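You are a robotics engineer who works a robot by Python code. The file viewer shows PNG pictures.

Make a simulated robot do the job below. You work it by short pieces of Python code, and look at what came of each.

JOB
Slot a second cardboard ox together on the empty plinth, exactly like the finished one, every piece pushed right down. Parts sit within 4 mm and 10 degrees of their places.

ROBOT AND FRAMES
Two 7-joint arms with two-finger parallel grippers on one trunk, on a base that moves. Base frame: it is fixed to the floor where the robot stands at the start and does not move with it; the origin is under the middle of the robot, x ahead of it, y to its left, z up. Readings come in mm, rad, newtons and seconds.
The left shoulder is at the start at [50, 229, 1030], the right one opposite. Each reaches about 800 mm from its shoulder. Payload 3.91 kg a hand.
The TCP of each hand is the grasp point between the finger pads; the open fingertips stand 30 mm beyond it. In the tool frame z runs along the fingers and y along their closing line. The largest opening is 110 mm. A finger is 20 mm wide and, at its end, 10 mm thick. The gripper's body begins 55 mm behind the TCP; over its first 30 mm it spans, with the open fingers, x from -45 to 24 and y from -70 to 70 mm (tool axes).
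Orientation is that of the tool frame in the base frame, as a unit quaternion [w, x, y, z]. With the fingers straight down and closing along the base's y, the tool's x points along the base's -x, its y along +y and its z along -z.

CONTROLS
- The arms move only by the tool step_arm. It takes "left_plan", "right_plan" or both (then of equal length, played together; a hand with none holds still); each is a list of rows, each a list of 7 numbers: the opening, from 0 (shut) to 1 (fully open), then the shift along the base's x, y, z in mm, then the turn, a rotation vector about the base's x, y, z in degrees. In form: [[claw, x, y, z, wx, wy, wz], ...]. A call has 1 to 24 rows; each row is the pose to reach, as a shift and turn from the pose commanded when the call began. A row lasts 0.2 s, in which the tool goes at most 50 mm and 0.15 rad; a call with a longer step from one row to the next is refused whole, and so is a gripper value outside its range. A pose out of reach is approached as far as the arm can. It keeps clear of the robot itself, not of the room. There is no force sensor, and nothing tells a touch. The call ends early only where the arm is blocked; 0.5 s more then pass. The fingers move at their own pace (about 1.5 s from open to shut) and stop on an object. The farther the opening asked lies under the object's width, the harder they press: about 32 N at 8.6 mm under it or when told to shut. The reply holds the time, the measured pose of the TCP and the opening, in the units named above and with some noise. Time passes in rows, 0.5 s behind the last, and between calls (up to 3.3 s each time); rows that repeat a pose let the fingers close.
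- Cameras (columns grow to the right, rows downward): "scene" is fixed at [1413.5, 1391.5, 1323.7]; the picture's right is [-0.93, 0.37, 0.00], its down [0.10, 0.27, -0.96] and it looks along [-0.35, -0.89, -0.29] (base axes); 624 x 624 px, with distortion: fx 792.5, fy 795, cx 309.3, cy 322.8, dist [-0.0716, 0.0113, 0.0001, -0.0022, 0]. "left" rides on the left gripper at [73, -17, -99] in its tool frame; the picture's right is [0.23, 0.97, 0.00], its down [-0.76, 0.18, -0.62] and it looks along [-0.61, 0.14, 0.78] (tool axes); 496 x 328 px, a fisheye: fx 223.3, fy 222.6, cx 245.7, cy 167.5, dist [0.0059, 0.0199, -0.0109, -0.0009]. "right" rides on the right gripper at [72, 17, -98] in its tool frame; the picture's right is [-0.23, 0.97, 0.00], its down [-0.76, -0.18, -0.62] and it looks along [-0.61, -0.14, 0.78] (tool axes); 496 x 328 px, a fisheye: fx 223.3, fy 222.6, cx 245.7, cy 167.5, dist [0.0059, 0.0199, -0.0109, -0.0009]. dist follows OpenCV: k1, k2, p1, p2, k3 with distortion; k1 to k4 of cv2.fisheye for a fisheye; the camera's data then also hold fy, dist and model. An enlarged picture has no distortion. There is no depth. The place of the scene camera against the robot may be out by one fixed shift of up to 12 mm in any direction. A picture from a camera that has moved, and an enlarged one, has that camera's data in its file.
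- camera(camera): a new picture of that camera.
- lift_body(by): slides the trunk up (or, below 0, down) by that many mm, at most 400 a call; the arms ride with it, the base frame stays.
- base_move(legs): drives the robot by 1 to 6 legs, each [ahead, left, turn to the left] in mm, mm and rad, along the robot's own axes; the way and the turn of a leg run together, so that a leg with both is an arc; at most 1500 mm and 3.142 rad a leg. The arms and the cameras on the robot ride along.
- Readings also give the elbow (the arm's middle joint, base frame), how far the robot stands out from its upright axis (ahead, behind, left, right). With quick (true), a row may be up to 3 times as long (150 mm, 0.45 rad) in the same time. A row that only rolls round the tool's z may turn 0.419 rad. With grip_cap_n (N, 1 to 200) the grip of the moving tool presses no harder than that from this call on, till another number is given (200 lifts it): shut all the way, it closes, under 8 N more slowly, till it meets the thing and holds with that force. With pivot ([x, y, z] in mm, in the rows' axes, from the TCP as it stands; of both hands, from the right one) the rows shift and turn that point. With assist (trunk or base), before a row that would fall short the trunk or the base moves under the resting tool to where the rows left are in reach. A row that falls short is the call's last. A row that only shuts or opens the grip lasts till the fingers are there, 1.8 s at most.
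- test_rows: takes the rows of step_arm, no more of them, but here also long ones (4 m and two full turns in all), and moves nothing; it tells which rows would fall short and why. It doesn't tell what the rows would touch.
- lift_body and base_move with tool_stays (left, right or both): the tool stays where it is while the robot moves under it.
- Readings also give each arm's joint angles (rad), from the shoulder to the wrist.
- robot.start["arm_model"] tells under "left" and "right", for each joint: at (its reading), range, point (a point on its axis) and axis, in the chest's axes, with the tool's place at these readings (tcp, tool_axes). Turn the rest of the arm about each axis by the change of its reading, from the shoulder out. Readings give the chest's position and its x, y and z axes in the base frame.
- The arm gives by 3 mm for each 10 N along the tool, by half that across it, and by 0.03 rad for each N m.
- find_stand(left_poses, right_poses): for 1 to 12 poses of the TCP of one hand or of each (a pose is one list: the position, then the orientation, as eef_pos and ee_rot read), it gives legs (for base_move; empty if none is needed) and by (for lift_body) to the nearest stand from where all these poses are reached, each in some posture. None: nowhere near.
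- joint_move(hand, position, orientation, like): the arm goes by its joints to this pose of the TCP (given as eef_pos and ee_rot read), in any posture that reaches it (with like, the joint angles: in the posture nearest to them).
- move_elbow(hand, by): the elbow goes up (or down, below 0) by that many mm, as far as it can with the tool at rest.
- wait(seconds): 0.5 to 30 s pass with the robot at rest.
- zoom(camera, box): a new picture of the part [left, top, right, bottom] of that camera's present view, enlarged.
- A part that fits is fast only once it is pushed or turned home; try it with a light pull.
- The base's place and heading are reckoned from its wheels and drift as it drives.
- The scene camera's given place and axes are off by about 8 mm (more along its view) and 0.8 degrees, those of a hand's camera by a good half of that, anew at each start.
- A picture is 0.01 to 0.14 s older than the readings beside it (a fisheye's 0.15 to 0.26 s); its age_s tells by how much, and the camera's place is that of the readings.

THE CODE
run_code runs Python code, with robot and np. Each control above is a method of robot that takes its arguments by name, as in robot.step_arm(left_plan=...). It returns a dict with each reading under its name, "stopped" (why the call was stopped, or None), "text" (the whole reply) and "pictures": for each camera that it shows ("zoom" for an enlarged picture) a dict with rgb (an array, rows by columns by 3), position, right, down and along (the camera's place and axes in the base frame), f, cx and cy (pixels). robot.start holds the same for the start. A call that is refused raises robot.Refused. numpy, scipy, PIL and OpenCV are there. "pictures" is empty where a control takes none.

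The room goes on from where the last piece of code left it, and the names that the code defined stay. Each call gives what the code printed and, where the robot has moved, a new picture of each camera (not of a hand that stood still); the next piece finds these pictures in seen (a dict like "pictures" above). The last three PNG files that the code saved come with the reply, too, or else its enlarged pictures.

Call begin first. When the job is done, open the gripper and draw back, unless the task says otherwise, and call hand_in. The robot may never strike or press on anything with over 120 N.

Request:
begin()

```text
The code runs in /workdir/runs/start0.
time: 0.0
left_eef_pos: [479.5, 38.7, 1095.7]
left_ee_rot: [-0.001, -0.001, 1.0, 0.001]
left_gripper_width: 109.8
left_joint angles: [1.974, 0.185, -1.335, 1.147, -1.309, 2.002, -2.073]
left_elbow: [332.3, 269.4, 1155.0]
right_eef_pos: [392.6, -278.8, 1056.4]
right_ee_rot: [0.0, 0.0, 1.0, 0.0]
right_gripper_width: 110.3
right_joint angles: [-0.325, 2.358, 0.634, 1.812, 2.327, -1.545, 0.614]
right_elbow: [141.6, -437.9, 1241.2]
trunk travel left (down, up): [-250.0, 253.0]
robot x, y, heading: [-0.9, 2.2, 0.001]
stands out: [525.0, 295.0, 336.0, 514.0]
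chest position: [0.7, 0.9, 1029.9]
chest axes: [[1.0, 0.0, 0.0], [0.0, 1.0, 0.0], [0.0, 0.0, 1.0]]
at 0 s; pictures: scene, right, left
```

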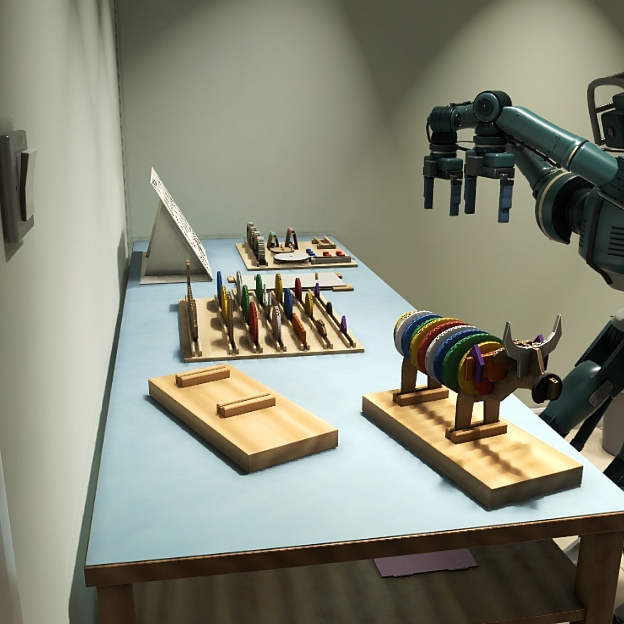

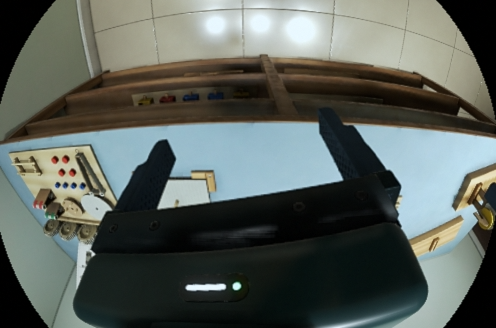

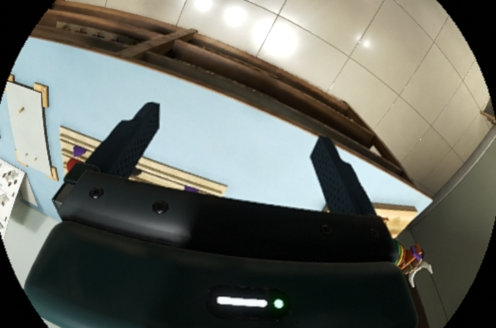

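```python
import pprint, cv2
from PIL import Image
print(robot.start.keys())
print(robot.start['text'])
pprint.pprint(robot.start['arm_model'])
for k,v in robot.start['pictures'].items():
    print(k,{a:b for a,b in v.items() if a!='rgb'})
r=robot.zoom(camera='scene',box=[380,290,580,490])
r=robot.zoom(camera='scene',box=[170,220,380,380])
r=robot.zoom(camera='scene',box=[140,320,350,490])
print(r['text'])
print({a:b for a,b in r['pictures']['zoom'].items() if a!='rgb'})
```

```text
dict_keys(['stopped', 'text', 'time', 'left_eef_pos', 'left_ee_rot', 'left_gripper_width', 'left_joint angles', 'left_elbow', 'right_eef_pos', 'right_ee_rot', 'right_gripper_width', 'right_joint angles', 'right_elbow', 'trunk travel left (down, up)', 'robot x, y, heading', 'stands out', 'chest position', 'chest axes', 'pictures', 'arm_model'])
time: 0.0
left_eef_pos: [479.5, 38.7, 1095.7]
left_ee_rot: [-0.001, -0.001, 1.0, 0.001]
left_gripper_width: 109.8
left_joint angles: [1.974, 0.185, -1.335, 1.147, -1.309, 2.002, -2.073]
left_elbow: [332.3, 269.4, 1155.0]
right_eef_pos: [392.6, -278.8, 1056.4]
right_ee_rot: [0.0, 0.0, 1.0, 0.0]
right_gripper_width: 110.3
right_joint angles: [-0.325, 2.358, 0.634, 1.812, 2.327, -1.545, 0.614]
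right_elbow: [141.6, -437.9, 1241.2]
trunk travel left (down, up): [-250.0, 253.0]
robot x, y, heading: [-0.9, 2.2, 0.001]
stands out: [525.0, 295.0, 336.0, 514.0]
chest position: [0.7, 0.9, 1029.9]
chest axes: [[1.0, 0.0, 0.0], [0.0, 1.0, 0.0], [0.0, 0.0, 1.0]]
{'left': {'at': [1.97484,
                 0.18518,
                 -1.33553,
                 1.14633,
                 -1.30935,
                 2.00259,
                 -2.0738],
          'axis': [[0.0, -1.0, 0.0],
                   [-0.3931, 0.0, 0.9195],
                   [-0.9038, -0.1841, -0.3864],
                   [0.4218, -0.2291, -0.8773],
                   [-0.4387, 0.7952, -0.4186],
                   [0.8756, 0.4831, 0.0001],
                   [-0.0001, 0.0001, 1.0]],
          'point': [[50.0, 164.6, 0.0],
                    [50.0, 229.0, 0.0],
                    [134.1, 246.1, 35.9],
                    [331.6, 266.9, 125.5],
                    [389.6, 201.8, 170.4],
                    [479.1, 39.6, 255.8],
                    [479.1, 39.6, 200.8]],
          'range': [[-1.15192, 2.96706],
                    [-0.40143, 2.56563],
                    [-2.56563, 2.56563],
                    [0.03491, 2.51327],
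                    [-2.86234, 2.86234],
                    [-2.00713, 2.00713],
                    [-3.00197, 3.00197]],
          'slides': [False, False, False, False, False, False, False],
          'tcp': [479.1, 39.6, 65.8],
          'tool_axes': [[-1.0, -0.0012, -0.0001],
                        [-0.0012, 1.0, -0.0001],
                        [0.0001, -0.0001, -1.0]]},
 'right': {'at': [-0.32481, 2.35864, 0.6339, 1.812, 2.32617, -1.54497, 0.61401],
           'axis': [[0.0, -1.0, 0.0],
                    [-0.9477, 0.0, 0.3192],
                    [0.2263, -0.7054, 0.6718],
                    [-0.3799, 0.5712, 0.7276],
                    [0.8169, 0.5762, -0.0258],
                    [0.5764, -0.8172, 0.0001],
                    [0.0, -0.0001, -1.0]],
           'point': [[50.0, -164.6, 0.0],
                     [50.0, -229.0, 0.0],
                     [71.0, -294.6, 62.5],
                     [138.1, -439.3, 211.0],
                     [225.2, -395.6, 222.3],
                     [391.8, -278.1, 217.0],
                     [391.8, -278.1, 162.0]],
           'range': [[-1.15192, 2.96706],
                     [-0.40143, 2.56563],
                     [-2.56563, 2.56563],
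                     [0.03491, 2.51327],
                     [-2.86234, 2.86234],
                     [-2.00713, 2.00713],
                     [-3.00197, 3.00197]],
           'slides': [False, False, False, False, False, False, False],
           'tcp': [391.8, -278.1, 27.0],
           'tool_axes': [[-1.0, -0.0002, 0.0],
                         [-0.0002, 1.0, -0.0001],
                         [0.0, -0.0001, -1.0]]}}
scene {'position': array([1413.5, 1391.5, 1323.7]), 'right': array([-0.93  ,  0.3675,  0.    ]), 'down': array([ 0.105 ,  0.2656, -0.9583]), 'along': array([-0.3522, -0.8913, -0.2856]), 'f': 792.5, 'cx': 309.3, 'cy': 322.8, 'fy': 795.0, 'dist': array([-0.0716,  0.0113,  0.0001, -0.0022,  0.    ]), 'model': 'radial', 'age_s': 0.045}
right {'position': array([ 320.5, -260.8, 1154.7]), 'right': array([0.2256, 0.9742, 0.001 ]), 'down': array([ 0.7614, -0.1769,  0.6235]), 'along': array([ 0.6077, -0.14  , -0.7817]), 'f': 223.3, 'cx': 245.7, 'cy': 167.5, 'fy': 222.6, 'dist': array([ 0.0059,  0.0199, -0.0109, -0.0009]), 'model': 'fisheye', 'age_s': 0.248}
left {'position': array([ 406.1,   20.6, 1194.8]), 'right': array([-0.2284,  0.9736,  0.0018]), 'down': array([0.7618, 0.1776, 0.623 ]), 'along': array([ 0.6061,  0.1436, -0.7823]), 'f': 223.3, 'cx': 245.7, 'cy': 167.5, 'fy': 222.6, 'dist': array([ 0.0059,  0.0199, -0.0109, -0.0009]), 'model': 'fisheye', 'age_s': 0.178}
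2.96 times; it has an f, cx and cy of its own
{'position': array([1413.5, 1391.5, 1323.7]), 'right': array([-0.93  ,  0.3675,  0.    ]), 'down': array([ 0.105 ,  0.2656, -0.9583]), 'along': array([-0.3522, -0.8913, -0.2856]), 'f': 2343.2, 'cx': 502.8, 'cy': 68.3, 'age_s': 0.045}
at 0 s; pictures: 002_zoom.png, 003_zoom.png, 004_zoom.png
```

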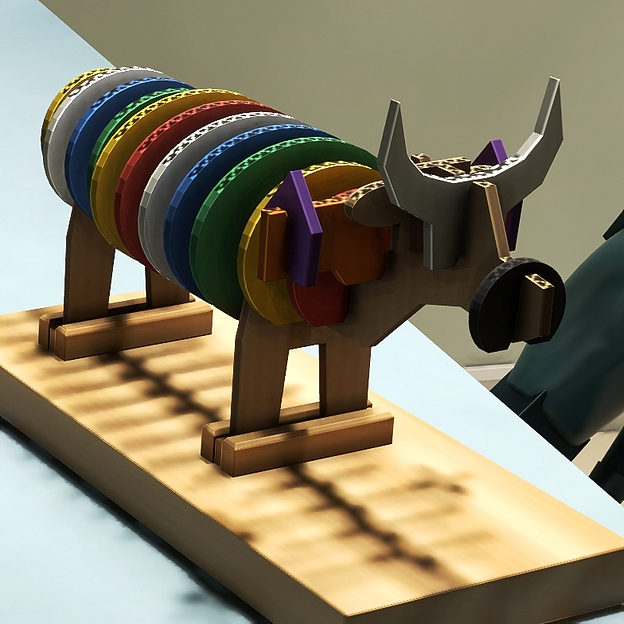

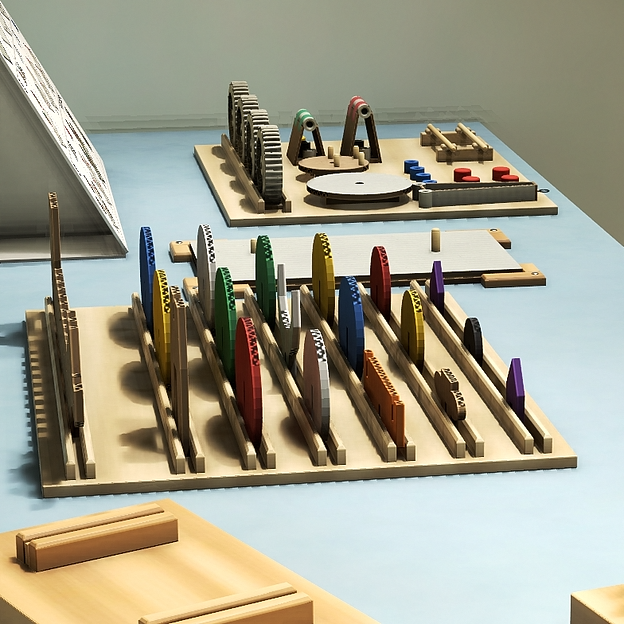

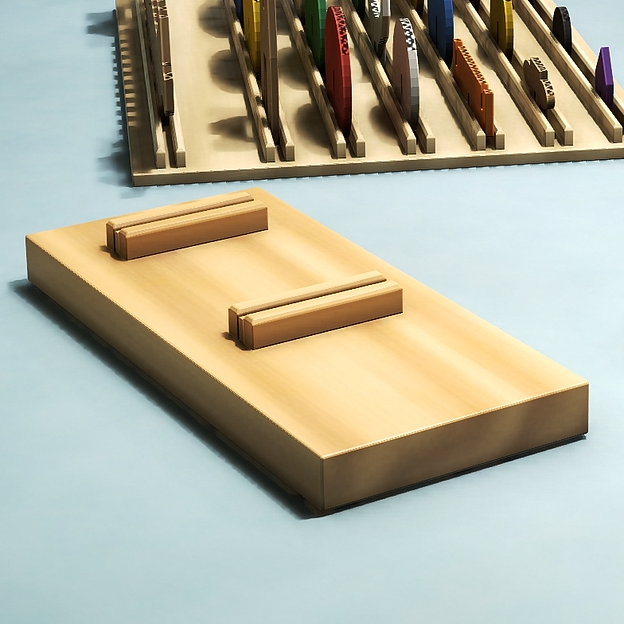

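```python
r=robot.zoom(camera='scene',box=[462,305,572,415])
r=robot.zoom(camera='scene',box=[385,295,495,405])
r=robot.zoom(camera='scene',box=[175,250,285,360])
```

```text
at 0 s; pictures: 005_zoom.png, 006_zoom.png, 007_zoom.png
```

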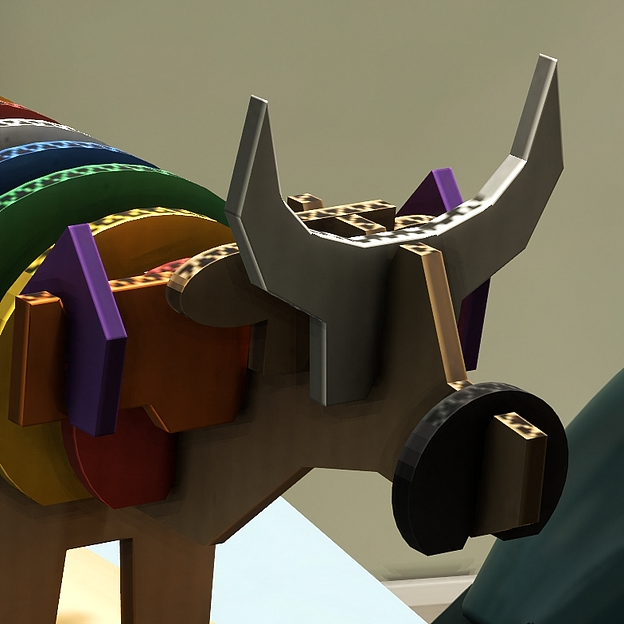

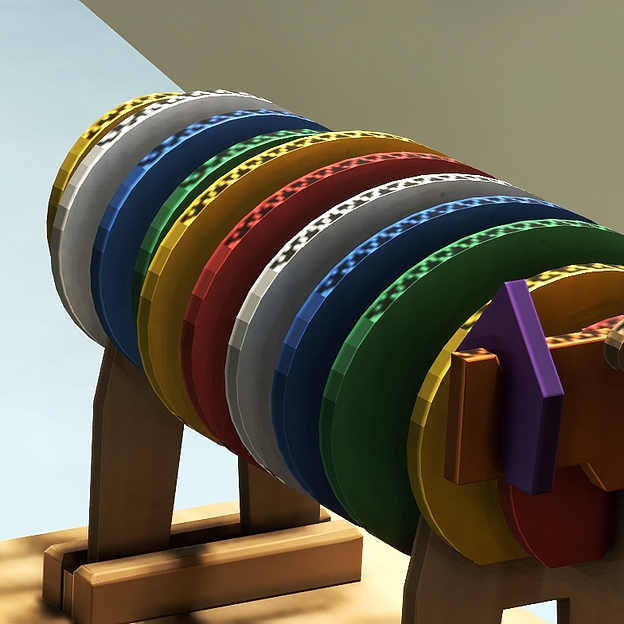

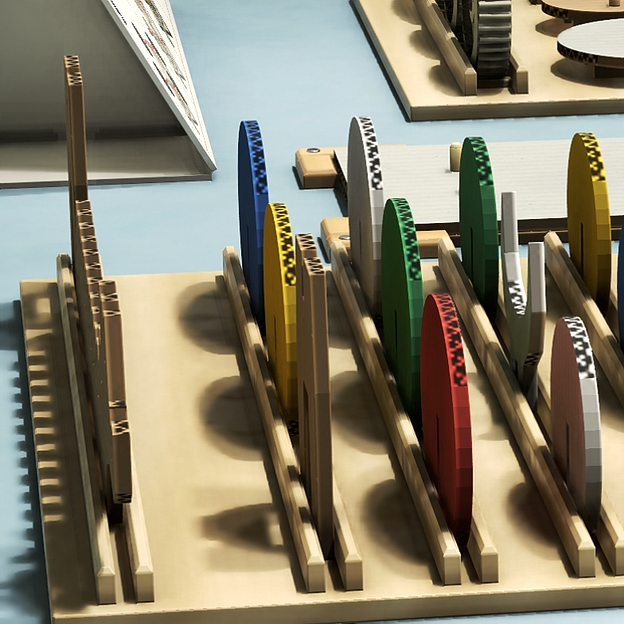

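```python
r=robot.zoom(camera='scene',box=[255,255,365,365])
r=robot.zoom(camera='scene',box=[125,160,255,290])
r=robot.zoom(camera='scene',box=[165,345,285,465])
```

```text
at 0 s; pictures: 008_zoom.png, 009_zoom.png, 010_zoom.png
```

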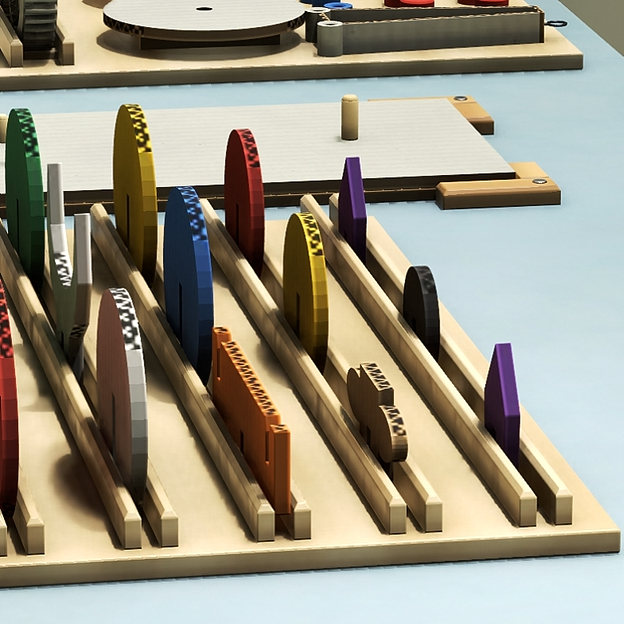

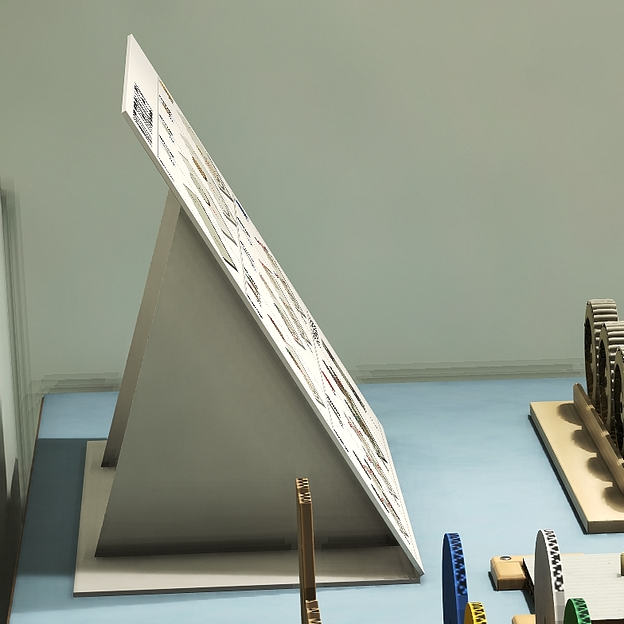

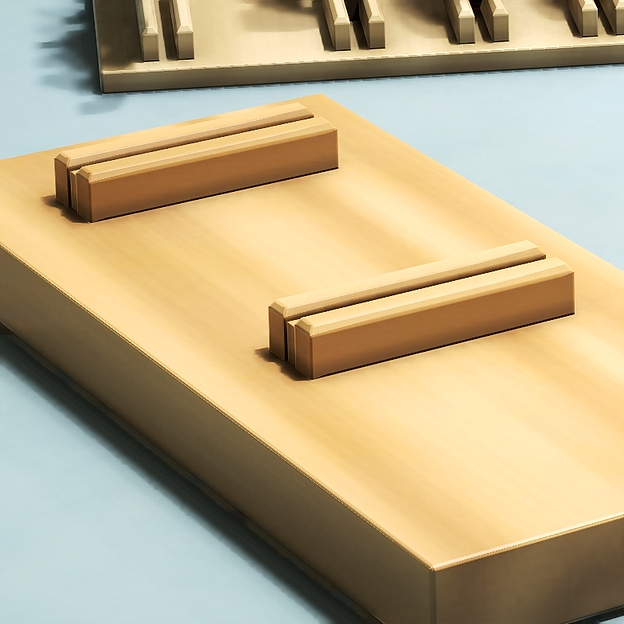

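```python
lib = r'''
import numpy as np, cv2, pickle, os
from PIL import Image, ImageDraw
from scipy.spatial.transform import Rotation as Rot
from scipy.optimize import least_squares
np.set_printoptions(precision=3,suppress=True,linewidth=160)
def Rc(p): 
    M=np.array([p['right'],p['down'],p['along']],float)
    U,S,Vt=np.linalg.svd(M); return U@Vt
def Kc(p): return np.array([[p['f'],0,p['cx']],[0,p.get('fy',p['f']),p['cy']],[0,0,1.]])
def rayc(p,uv):
    uv=np.array(uv,float).reshape(-1,1,2)
    m=p.get('model')
    if m=='fisheye':
        x=(uv[:,0,0]-p['cx'])/p['f']; y=(uv[:,0,1]-p['cy'])/p['fy']
        td=np.hypot(x,y); k=p['dist']; t=td.copy()
        for _ in range(20):
            f=t*(1+k[0]*t**2+k[1]*t**4+k[2]*t**6+k[3]*t**8)-td
            df=1+3*k[0]*t**2+5*k[1]*t**4+7*k[2]*t**6+9*k[3]*t**8
            t=t-f/df
        s=np.sin(t)/np.maximum(td,1e-9)
        d=np.stack([x*s,y*s,np.cos(t)],1)
    elif m=='radial':
        n=cv2.undistortPoints(uv,Kc(p),np.array(p['dist'],float)).reshape(-1,2)
        d=np.c_[n,np.ones(len(n))]
    else:
        d=np.c_[(uv[:,0,0]-p['cx'])/p['f'],(uv[:,0,1]-p['cy'])/p.get('fy',p['f']),np.ones(len(uv))]
    return d/np.linalg.norm(d,axis=1,keepdims=True)
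def ray(p,uv): return rayc(p,uv)@Rc(p)
def projc(p,c):
    m=p.get('model')
    if m=='fisheye':
        r=np.hypot(c[:,0],c[:,1]); t=np.arctan2(r,c[:,2]); k=p['dist']
        td=t*(1+k[0]*t**2+k[1]*t**4+k[2]*t**6+k[3]*t**8)
        s=td/np.maximum(r,1e-9)
        return np.c_[p['f']*c[:,0]*s+p['cx'],p['fy']*c[:,1]*s+p['cy']]
    if m=='radial':
        return cv2.projectPoints(c.reshape(-1,1,3),np.zeros(3),np.zeros(3),Kc(p),np.array(p['dist'],float))[0].reshape(-1,2)
    return np.c_[p['f']*c[:,0]/c[:,2]+p['cx'],p.get('fy',p['f'])*c[:,1]/c[:,2]+p['cy']]
def proj(p,X):
    X=np.array(X,float).reshape(-1,3)
    return projc(p,(X-np.array(p['position']))@Rc(p).T)
def onz(p,uv,z):
    d=ray(p,uv); o=np.array(p['position'],float)
    return o+d*((z-o[2])/d[:,2])[:,None]
def onplane(p,uv,P0,n):
    d=ray(p,uv); o=np.array(p['position'],float); n=np.array(n,float)
    return o+d*(((np.array(P0)-o)@n)/(d@n))[:,None]
def tri(obs):
    A=np.zeros((3,3));b=np.zeros(3)
    for p,uv in obs:
        d=ray(p,uv)[0];M=np.eye(3)-np.outer(d,d);A+=M;b+=M@np.array(p['position'])
    X=np.linalg.solve(A,b)
    return X,[float(np.round(np.linalg.norm(np.cross(X-np.array(p['position']),ray(p,uv)[0])),2)) for p,uv in obs]
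def q2R(q): return Rot.from_quat([q[1],q[2],q[3],q[0]]).as_matrix()
def R2q(R):
    q=Rot.from_matrix(R).as_quat(); return [q[3],q[0],q[1],q[2]]
def save(a,name): Image.fromarray(np.asarray(a,np.uint8)).save(name)
'''
open('lib.py','w').write(lib); exec(lib)
S0=robot.start['pictures']['scene']; R0=robot.start['pictures']['right']; L0=robot.start['pictures']['left']
# plinth corner etc.
for z in (700,720,750,780,800):
    print(z,onz(S0,[[85,567],[133,241],[332,235],[620,490],[248,472],[339,448],[181,362],[364,352]],z)[:,:2].round().tolist())
print(tri([(S0,[353,289]),(R0,[215,172]),(L0,[48,86])]))
```

```text
700 [[1356.0, 414.0], [894.0, -1952.0], [58.0, -1768.0], [522.0, 517.0], [1065.0, 227.0], [884.0, 199.0], [1046.0, -365.0], [611.0, -273.0]]
720 [[1358.0, 446.0], [910.0, -1845.0], [101.0, -1667.0], [551.0, 545.0], [1076.0, 265.0], [901.0, 237.0], [1058.0, -309.0], [637.0, -219.0]]
750 [[1361.0, 493.0], [935.0, -1684.0], [166.0, -1515.0], [594.0, 587.0], [1093.0, 321.0], [927.0, 294.0], [1075.0, -224.0], [676.0, -139.0]]
780 [[1363.0, 540.0], [960.0, -1523.0], [232.0, -1363.0], [637.0, 629.0], [1110.0, 377.0], [952.0, 352.0], [1093.0, -140.0], [714.0, -59.0]]
800 [[1365.0, 571.0], [977.0, -1416.0], [275.0, -1262.0], [665.0, 657.0], [1121.0, 414.0], [969.0, 390.0], [1105.0, -84.0], [740.0, -6.0]]
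(array([ 580.496, -386.693,  821.522]), [12.22, 5.33, 8.07])
at 0 s; pictures: none, as the robot has not moved
```

```python
zr=robot.zoom(camera='right',box=[0,120,230,270])['pictures']['zoom']
zl=robot.zoom(camera='left',box=[0,60,240,220])['pictures']['zoom']
zs=robot.zoom(camera='scene',box=[220,200,380,360])['pictures']['zoom']
print({a:b for a,b in zr.items() if a!='rgb'}, zr['rgb'].shape)
for P in ([1030,250,900],[1060,-200,880],[800,-100,860]):
    print(robot.find_stand(left_poses=[P+[0,0,1,0]]))
```

```text
{'position': array([ 320.5, -260.8, 1154.7]), 'right': array([0.226, 0.974, 0.001]), 'down': array([ 0.761, -0.177,  0.624]), 'along': array([ 0.608, -0.14 , -0.782]), 'f': 196.6, 'cx': 421.5, 'cy': 74.2, 'age_s': 0.248} (496, 496, 3)
{'stopped': None, 'text': 'legs: [[300.0, 300.0, 0.0], [0.0, 0.0, -1.047]]\nby: 0.0', 'legs': [[300.0, 300.0, 0.0], [0.0, 0.0, -1.047]], 'by': 0.0, 'pictures': {}}
{'stopped': None, 'text': 'legs: None\nby: None', 'legs': None, 'by': None, 'pictures': {}}
{'stopped': None, 'text': 'legs: [[225.0, -75.0, 0.0], [0.0, 0.0, -0.524]]\nby: 0.0', 'legs': [[225.0, -75.0, 0.0], [0.0, 0.0, -0.524]], 'by': 0.0, 'pictures': {}}
at 0 s; pictures: scene, 011_zoom.png, 012_zoom.png, 013_zoom.png
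```

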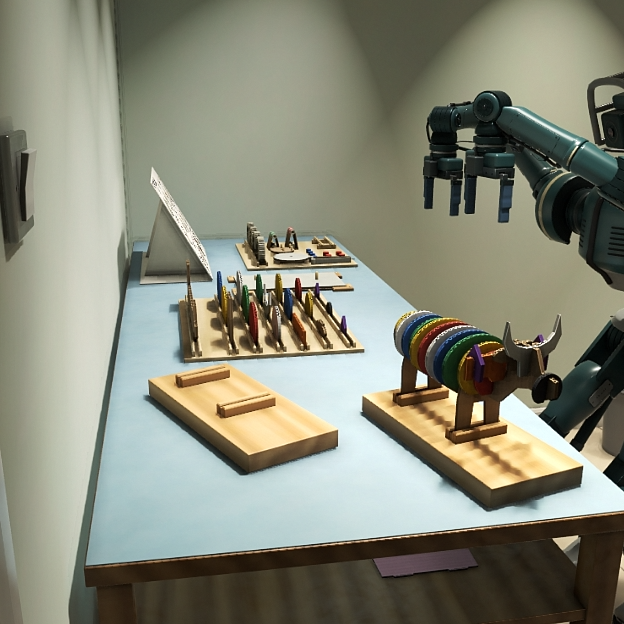

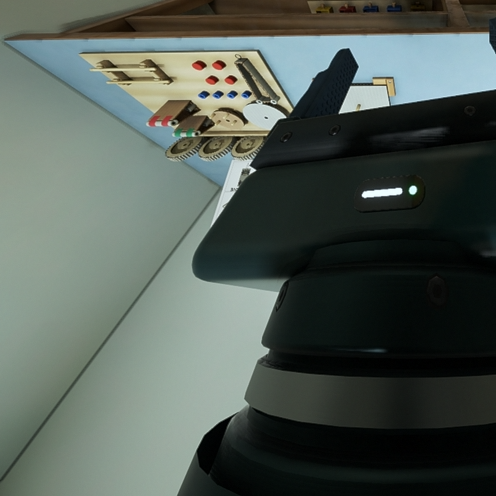

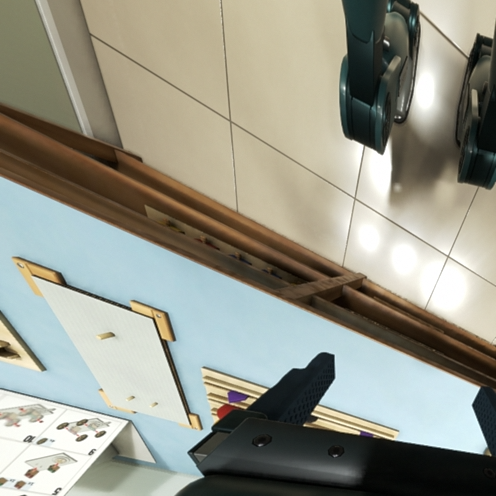

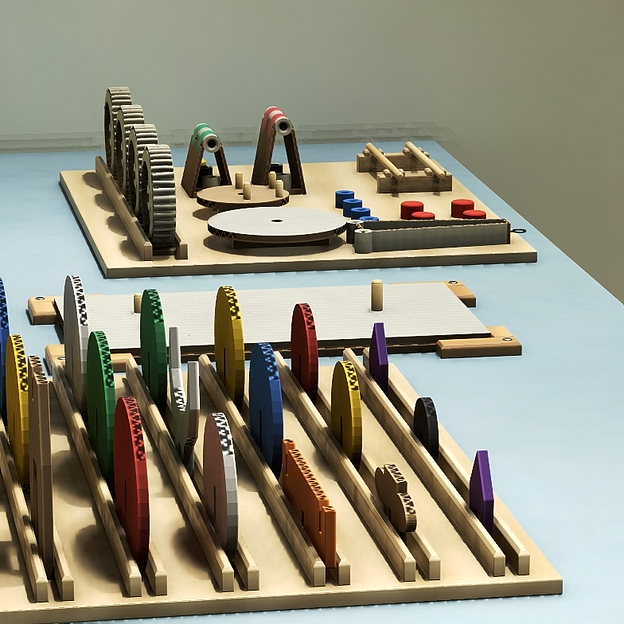

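```python
print(tri([(zs,[521,342]),(zr,[393,78]),(zl,[165,314])]))
print(tri([(zs,[434,141]),(zr,[4,40])]))
print(tri([(zs,[377,282]),(zl,[97,338])]))
print(tri([(zs,[462,282]),(zl,[13,258])]))
print(tri([(zs,[537,252]),(zr,[258,51])]))
print(tri([(zs,[562,580]),(zl,[398,431])]))
for z in (750,770,790):
    print(z,onz(zl,[[0,177],[280,298],[496,390]],z)[:,:2].round().tolist(),onz(zr,[[4,40],[490,32]],z)[:,:2].round().tolist(), onz(zs,[[434,141],[624,304]],z)[:,:2].round().tolist())
print('feet',onz(zl,[[380,150],[355,152],[490,188]],30))
print('table foot',onz(zl,[[141,161],[363,278]],0))
```

```text
(array([ 579.693, -387.599,  824.612]), [11.26, 6.12, 5.21])
(array([  324.532, -1134.543,   809.914]), [13.38, 13.38])
(array([ 640.539, -502.116,  848.037]), [6.19, 6.19])
(array([ 545.041, -573.224,  823.832]), [7.54, 7.54])
(array([ 456.287, -630.684,  825.386]), [10.44, 10.44])
(array([763.913,  56.104, 824.816]), [6.28, 6.28])
750 [[452.0, -599.0], [524.0, -225.0], [620.0, 295.0]] [[319.0, -1249.0], [552.0, -156.0]] [[177.0, -1498.0], [319.0, -774.0]]
770 [[450.0, -571.0], [518.0, -214.0], [610.0, 283.0]] [[319.0, -1200.0], [540.0, -161.0]] [[220.0, -1397.0], [357.0, -699.0]]
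790 [[448.0, -544.0], [513.0, -203.0], [601.0, 271.0]] [[319.0, -1151.0], [529.0, -166.0]] [[263.0, -1296.0], [395.0, -623.0]]
feet [[ 124.309 -173.989   30.   ]
 [ 149.996 -263.464   30.   ]
 [ 116.545  263.96    30.   ]]
table foot [[  354.041 -1073.529     0.   ]
 [  532.192  -215.069     0.   ]]
at 0 s; pictures: none, as the robot has not moved
```

```python
import time
lib2=r'''
ST={}
def upd(r):
    for k,v in r.items():
        if k not in('pictures','text'): ST[k]=v
    return r
def pose(h): return np.array(ST[h+'_eef_pos'],float), q2R(ST[h+'_ee_rot'])
GR={'left':1.0,'right':1.0}
def Rz(d): return Rot.from_euler('z',d,degrees=True).as_matrix()
def Ry(d): return Rot.from_euler('y',d,degrees=True).as_matrix()
def Rx(d): return Rot.from_euler('x',d,degrees=True).as_matrix()
RD=np.diag([-1.,1,-1])
def rows_to(dp,drv,g,step=40,astep=7.5,hold=0):
    n=int(max(1,np.ceil(np.linalg.norm(dp)/step),np.ceil(np.linalg.norm(drv)/astep)))
    rows=[[g]+list(np.array(dp)*(i+1)/n)+list(np.array(drv)*(i+1)/n) for i in range(n)]
    return [[float(x) for x in r] for r in rows+[rows[-1]]*hold]
def step(h,rows,**kw):
    r=upd(robot.step_arm(**{h+'_plan':rows},**kw))
    if r['stopped']: print('STOPPED',r['stopped'])
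    return r
def rel(h,dp=(0,0,0),drv=(0,0,0),g=None,step_=40,astep=7.5,hold=0,**kw):
    if g is not None: GR[h]=g
    dp=np.array(dp,float);drv=np.array(drv,float)
    n=int(max(1,np.ceil(np.linalg.norm(dp)/step_),np.ceil(np.linalg.norm(drv)/astep)))
    k=int(np.ceil((n+hold)/24))
    for i in range(k):
        r=step(h,rows_to(dp/k,drv/k,GR[h],step_,astep,hold if i==k-1 else 0)[-24:],**kw)
        if r['stopped']: break
    return r
def go(h,P=None,R=None,g=None,**kw):
    p0,R0_=pose(h)
    dp=np.zeros(3) if P is None else np.array(P,float)-p0
    drv=np.zeros(3) if R is None else Rot.from_matrix(R@R0_.T).as_rotvec(degrees=True)
    return rel(h,dp,drv,g,**kw)
def show(h):
    p,R=pose(h); print(h,p,'x',R[:,0],'y',R[:,1],'z',R[:,2],'w',ST[h+'_gripper_width'],'q',np.round(ST[h+'_joint angles'],2),'elb',ST[h+'_elbow'],'chest',ST['chest position'],'t',ST['time'])
def Z(cam,box): return robot.zoom(camera=cam,box=[int(round(b)) for b in box])['pictures']['zoom']
'''
open('lib2.py','w').write(lib2); exec(lib2)
upd(robot.start)
r=go('left',[560,160,1200],Ry(-25)@RD)
print(r['text'])
show('left')
```

```text
time: 1.5
left_eef_pos: [559.6, 159.6, 1201.7]
left_ee_rot: [0.218, 0.002, 0.976, -0.001]
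left_gripper_width: 109.8
left_joint angles: [2.264, 0.374, -1.609, 1.012, -1.395, 1.74, -2.496]
left_elbow: [276.8, 323.5, 1219.2]
right_eef_pos: [392.6, -279.0, 1056.3]
right_ee_rot: [0.0, 0.0, 1.0, 0.0]
right_gripper_width: 110.3
right_joint angles: [-0.325, 2.358, 0.634, 1.812, 2.327, -1.546, 0.614]
right_elbow: [141.6, -437.9, 1241.2]
left joints allow a turn about the tool's z of: [0.524, -5.585]
trunk travel left (down, up): [-250.0, 253.0]
robot x, y, heading: [-0.9, 2.2, 0.001]
stands out: [581.0, 295.0, 387.0, 514.0]
chest position: [0.7, 0.8, 1029.6]
chest axes: [[1.0, 0.0, 0.0], [0.0, 1.0, 0.0001], [0.0, -0.0001, 1.0]]
left [ 559.6  159.6 1201.7] x [-0.905  0.003 -0.425] y [ 0.004  1.    -0.001] z [ 0.425 -0.003 -0.905] w 109.8 q [ 2.26  0.37 -1.61  1.01 -1.4   1.74 -2.5 ] elb [276.8, 323.5, 1219.2] chest [0.7, 0.8, 1029.6] t 1.5
at 2 s; pictures: scene, left
```

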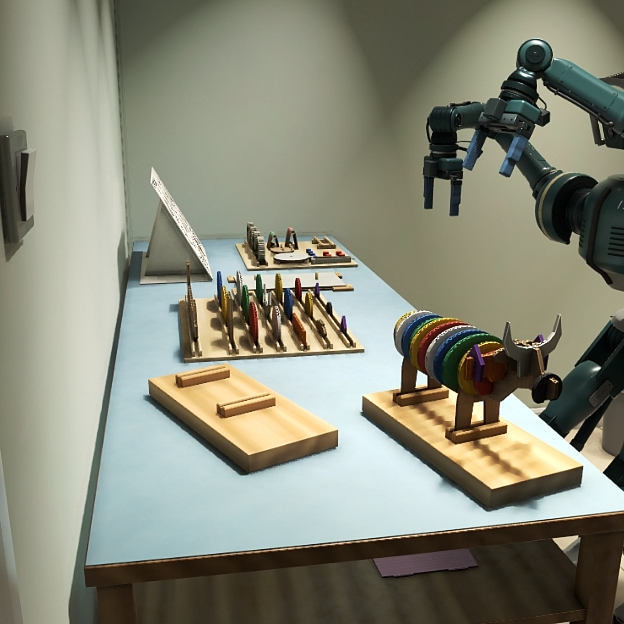

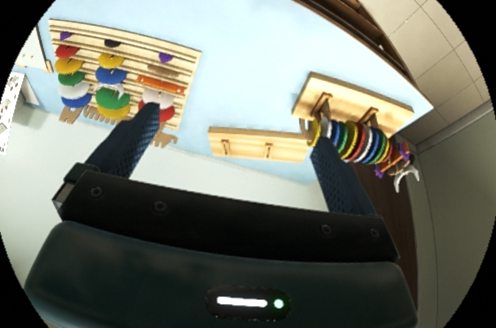

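```python
def flip(p):
    q=dict(p); H,W=p['rgb'].shape[:2]
    q['rgb']=p['rgb'][::-1,::-1].copy(); q['right']=-np.array(p['right']); q['down']=-np.array(p['down']); q['cx']=W-1-p['cx']; q['cy']=H-1-p['cy']
    return q
def up(p,s):
    q=dict(p); q['rgb']=cv2.resize(p['rgb'],None,fx=s,fy=s,interpolation=cv2.INTER_CUBIC)
    q['f']=p['f']*s; q['fy']=p.get('fy',p['f'])*s; q['cx']=(p['cx']+.5)*s-.5; q['cy']=(p['cy']+.5)*s-.5
    return q
A1=up(flip(Z('left',[60,30,200,140])),2); save(A1['rgb'],'a.png')
A2=up(flip(Z('left',[200,100,320,180])),2); save(A2['rgb'],'b.png')
A3=up(flip(Z('left',[300,80,420,180])),2); save(A3['rgb'],'c.png')
```

```text
at 2 s; pictures: a.png, b.png, c.png
```

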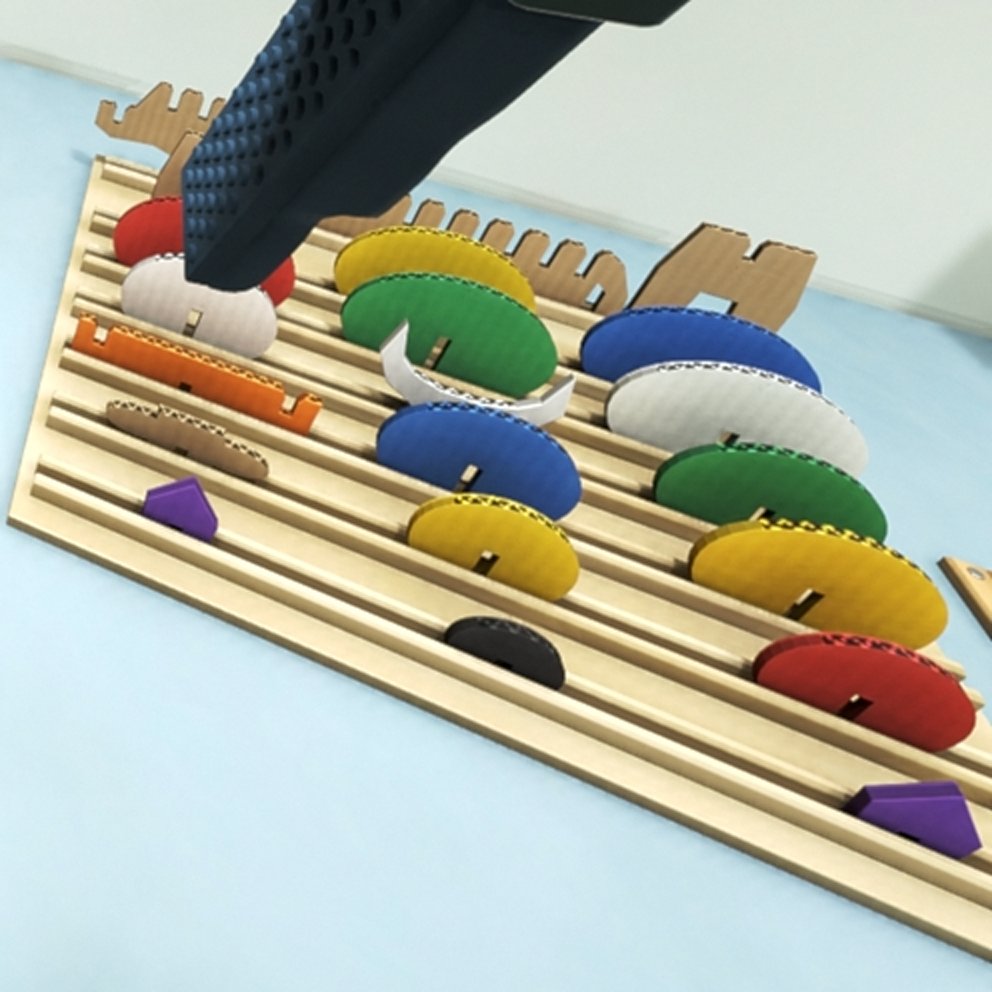

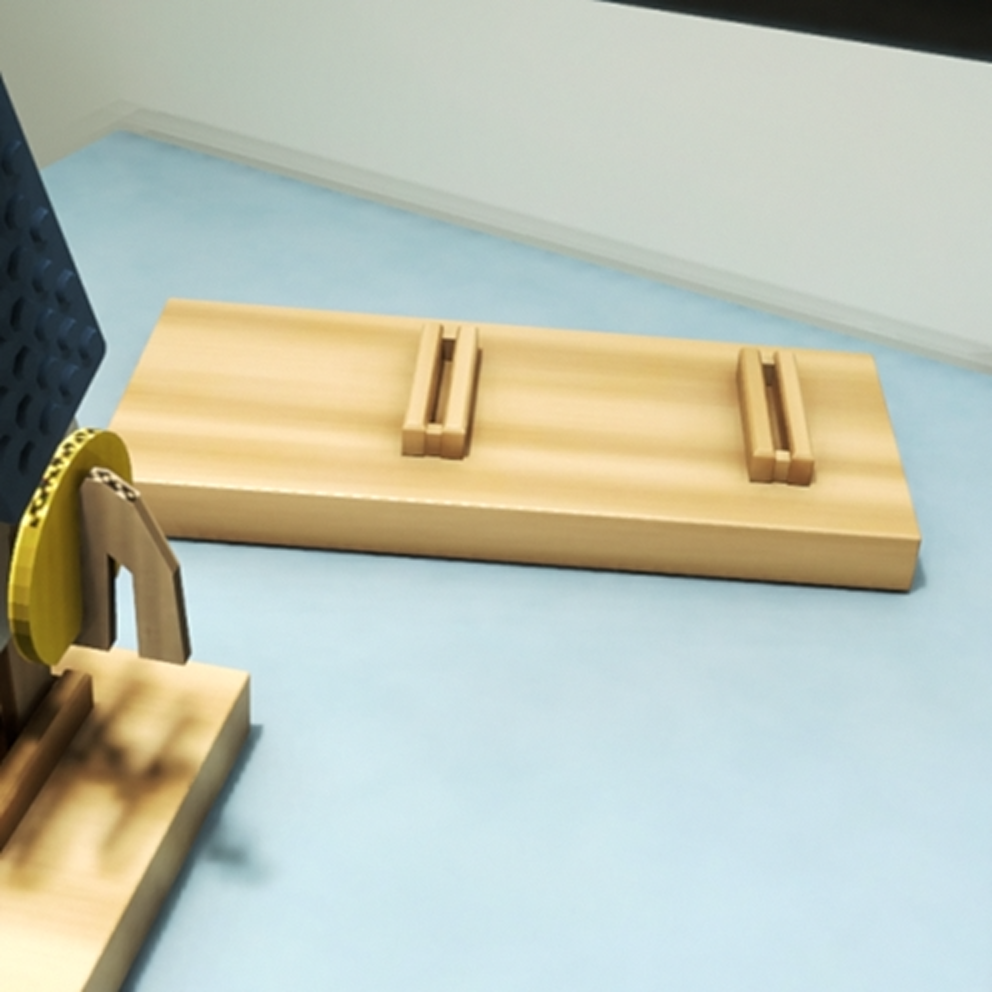

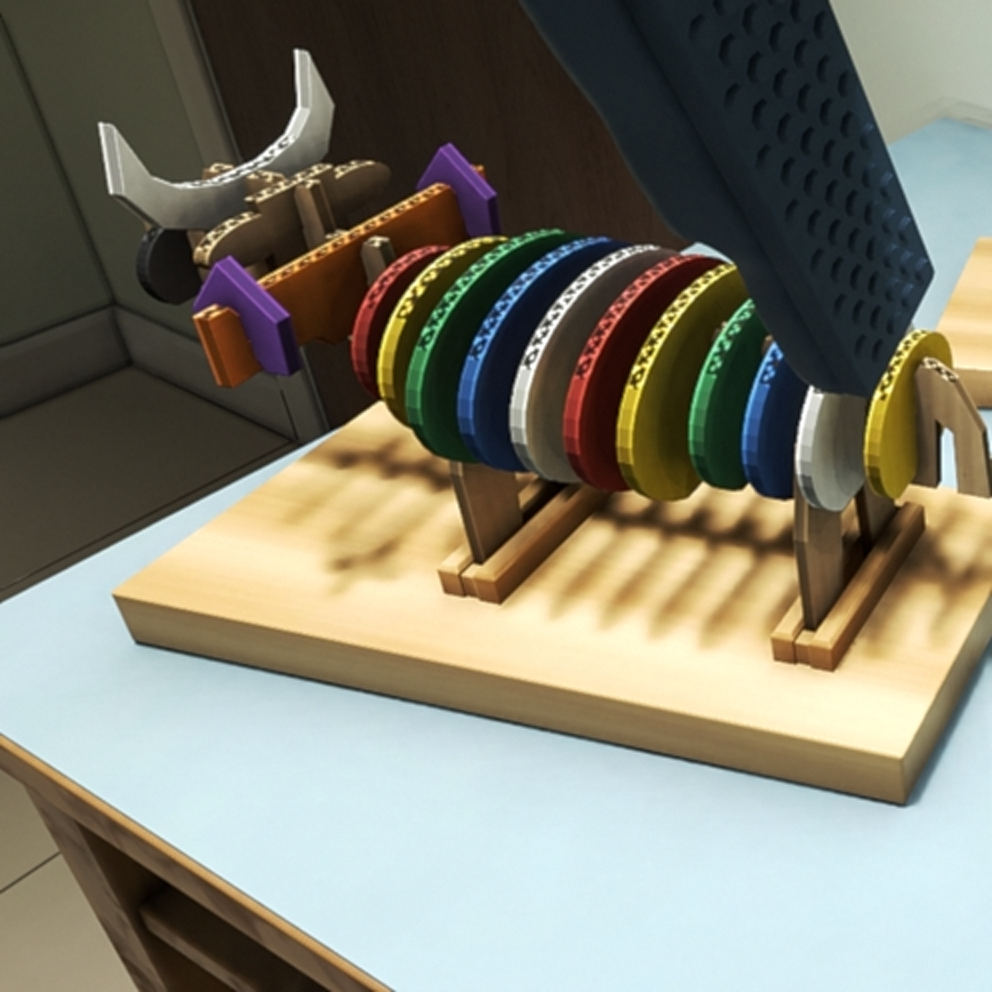

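```python
print('rack corner',tri([(A1,[8,521]),(zl,[398,431])]), tri([(A1,[8,521]),(zs,[562,580])]))
for z in (810,820,830):
    print(z,'rack',onz(A1,[[8,521],[95,155]],z)[:,:2].round().tolist(), onz(S0,[[364,349],[184,358],[179,302]],z)[:,:2].round().tolist())
print('plinth')
for a,b in (([168,298],[249,456]),([873,353],[148,379]),([920,539],[228,364])):
    print(tri([(A2,a),(S0,b)]))
print('table corner',tri([(A2,[118,129]),(S0,[85,567])]))
print('plinth1')
for a,b in (([112,595],[583,466]),([903,762],[433,385])):
    print(tri([(A3,a),(S0,b)]))
```

```text
rack corner (array([767.451,  59.717, 814.316]), [0.83, 0.83]) (array([765.582,  58.029, 826.123]), [5.47, 5.47])
810 rack [[771.0, 58.0], [1129.0, -14.0]] [[745.0, 3.0], [1100.0, -77.0], [1015.0, -499.0]]
820 rack [[764.0, 60.0], [1114.0, -10.0]] [[758.0, 30.0], [1106.0, -48.0], [1023.0, -462.0]]
830 rack [[757.0, 62.0], [1099.0, -7.0]] [[771.0, 57.0], [1112.0, -19.0], [1031.0, -426.0]]
plinth
(array([1131.874,  461.766,  847.607]), [1.71, 1.71])
(array([1205.167,  128.95 ,  849.482]), [3.26, 3.26])
(array([1057.034,   98.968,  847.864]), [2.52, 2.52])
table corner (array([1366.094,  602.085,  818.288]), [1.59, 1.59])
plinth1
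(array([730.241, 651.307, 846.465]), [0.52, 0.52])
(array([756.005, 314.77 , 841.3  ]), [8.11, 8.11])
at 2 s; pictures: none, as the robot has not moved
```

```python
def toolR(close_az,tilt=0,lean=0):
    # tool y along azimuth close_az (deg); tilt about tool y (fingers swing toward -tool x); lean about tool x
    return Rz(close_az-90)@Ry(-tilt)@Rx(lean)@RD
def fs(h,poses):
    r=robot.find_stand(**{h+'_poses':[list(map(float,P))+list(map(float,R2q(R))) for P,R in poses]}); return r['legs'],r['by']
sp=[1075,-120,880]
for h in('left','right'):
  for az in (-11,169):
    for t in (0,20,-20):
        print(h,az,t,fs(h,[(sp,toolR(az,t))]))
for v in (400,430,460,480,500,520):
    P=np.array([.982,-.19,0])*(534+v)+np.array([.19,.982,0])*50+[0,0,880]
    print(v,fs('left',[(P,toolR(-11))]),fs('left',[(P,toolR(169))]))
for t in (0,15,30,45):
    print('ox',t,fs('left',[([1125,140,950],toolR(102.4,t))]))
```

```text
left -11 0 (None, None)
left -11 20 (None, None)
left -11 -20 (None, None)
left 169 0 (None, None)
left 169 20 (None, None)
left 169 -20 (None, None)
right -11 0 (None, None)
right -11 20 (None, None)
right -11 -20 (None, None)
right 169 0 (None, None)
right 169 20 (None, None)
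right 169 -20 (None, None)
400 ([[225.0, -75.0, 0.0], [0.0, 0.0, -1.047]], 0.0) ([[225.0, -75.0, 0.0], [0.0, 0.0, -1.047]], 0.0)
430 ([[225.0, -75.0, 0.0], [0.0, 0.0, -1.571]], 0.0) ([[225.0, -75.0, 0.0], [0.0, 0.0, -1.571]], 0.0)
460 ([[225.0, -75.0, 0.0], [0.0, 0.0, -1.571]], 0.0) ([[225.0, -75.0, 0.0], [0.0, 0.0, -1.571]], 0.0)
480 ([[225.0, -75.0, 0.0], [0.0, 0.0, -1.571]], 0.0) ([[225.0, -75.0, 0.0], [0.0, 0.0, -1.571]], 0.0)
500 ([[225.0, -75.0, 0.0], [0.0, 0.0, -1.571]], 0.0) ([[225.0, -75.0, 0.0], [0.0, 0.0, -1.571]], 0.0)
520 (None, None) (None, None)
ox 0 (None, None)
ox 15 ([[300.0, 300.0, 0.0], [0.0, 0.0, -1.571]], 100.0)
ox 30 ([[300.0, 300.0, 0.0], [0.0, 0.0, -1.571]], 100.0)
ox 45 ([[300.0, 300.0, 0.0], [0.0, 0.0, -1.571]], 0.0)
at 2 s; pictures: scene
```

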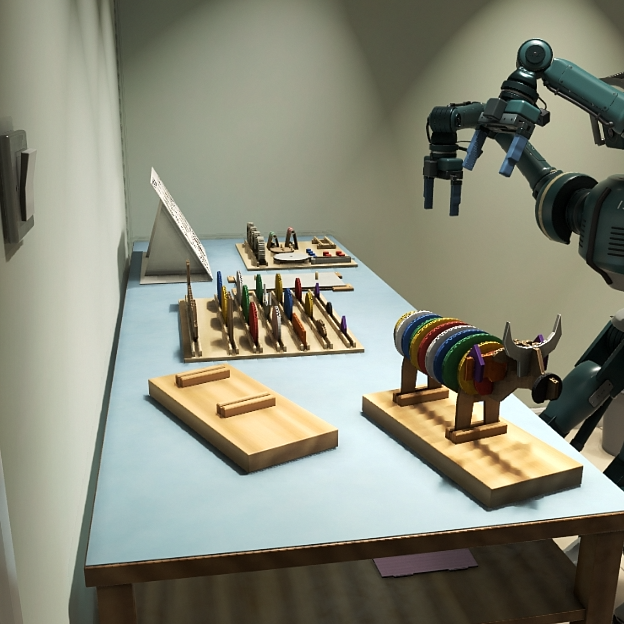

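```python
r=go('left',[400,200,1050],Ry(30)@RD)
show('left')
B1=up(Z('left',[60,0,430,200]),2); save(B1['rgb'],'a.png')
```

```text
left [ 399.2  202.1 1048.7] x [-0.866 -0.003  0.5  ] y [-0.001  1.     0.004] z [-0.5    0.003 -0.866] w 109.8 q [ 2.26  0.6  -2.03  1.46 -0.64  1.99 -2.31] elb [259.7, 388.9, 1192.0] chest [0.6, 0.8, 1029.5] t 3.6
at 4 s; pictures: scene, left, a.png
```

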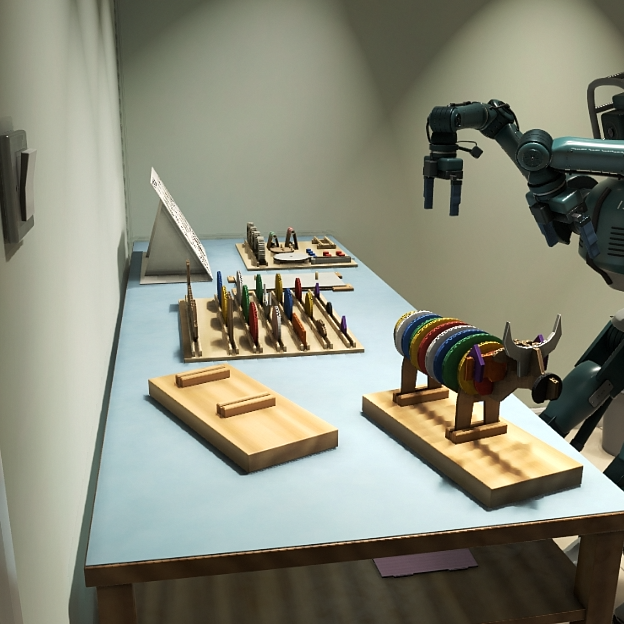

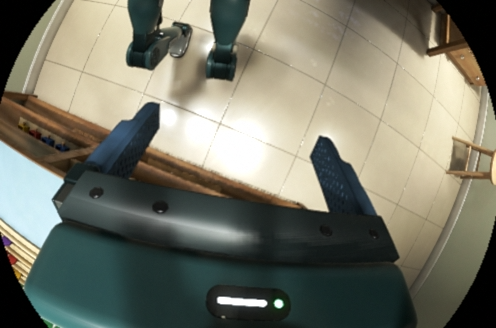

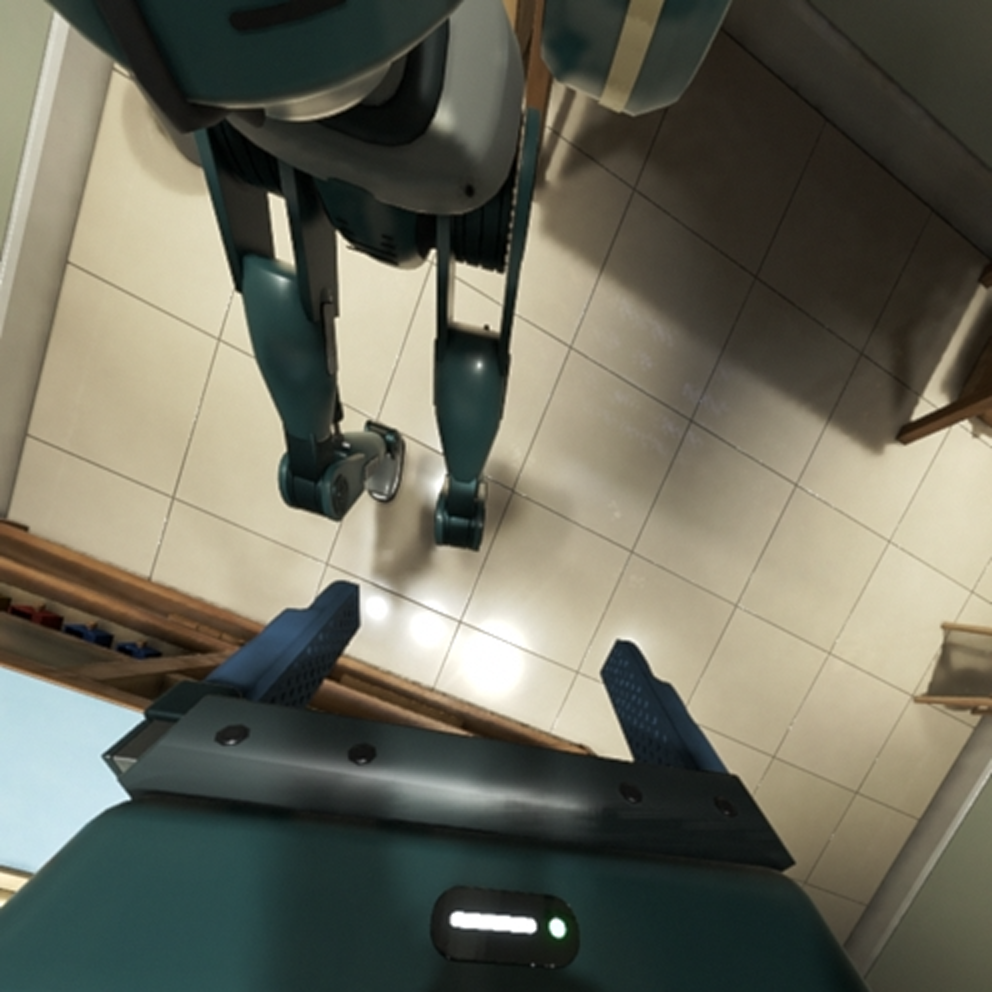

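```python
r=go('left',[380,420,1000],Rz(35)@Ry(35)@RD)
show('left')
B2=up(Z('left',[100,0,400,150]),2); save(B2['rgb'],'a.png')
```

```text
left [ 381.1  419.2 1000.3] x [-0.667 -0.469  0.579] y [-0.577  0.816 -0.004] z [-0.471 -0.337 -0.815] w 109.8 q [ 2.45  1.03 -2.49  1.32 -0.72  2.02 -2.35] elb [167.6, 490.8, 1150.4] chest [0.7, 0.8, 1030.1] t 5.5
at 5 s; pictures: scene, left, a.png
```

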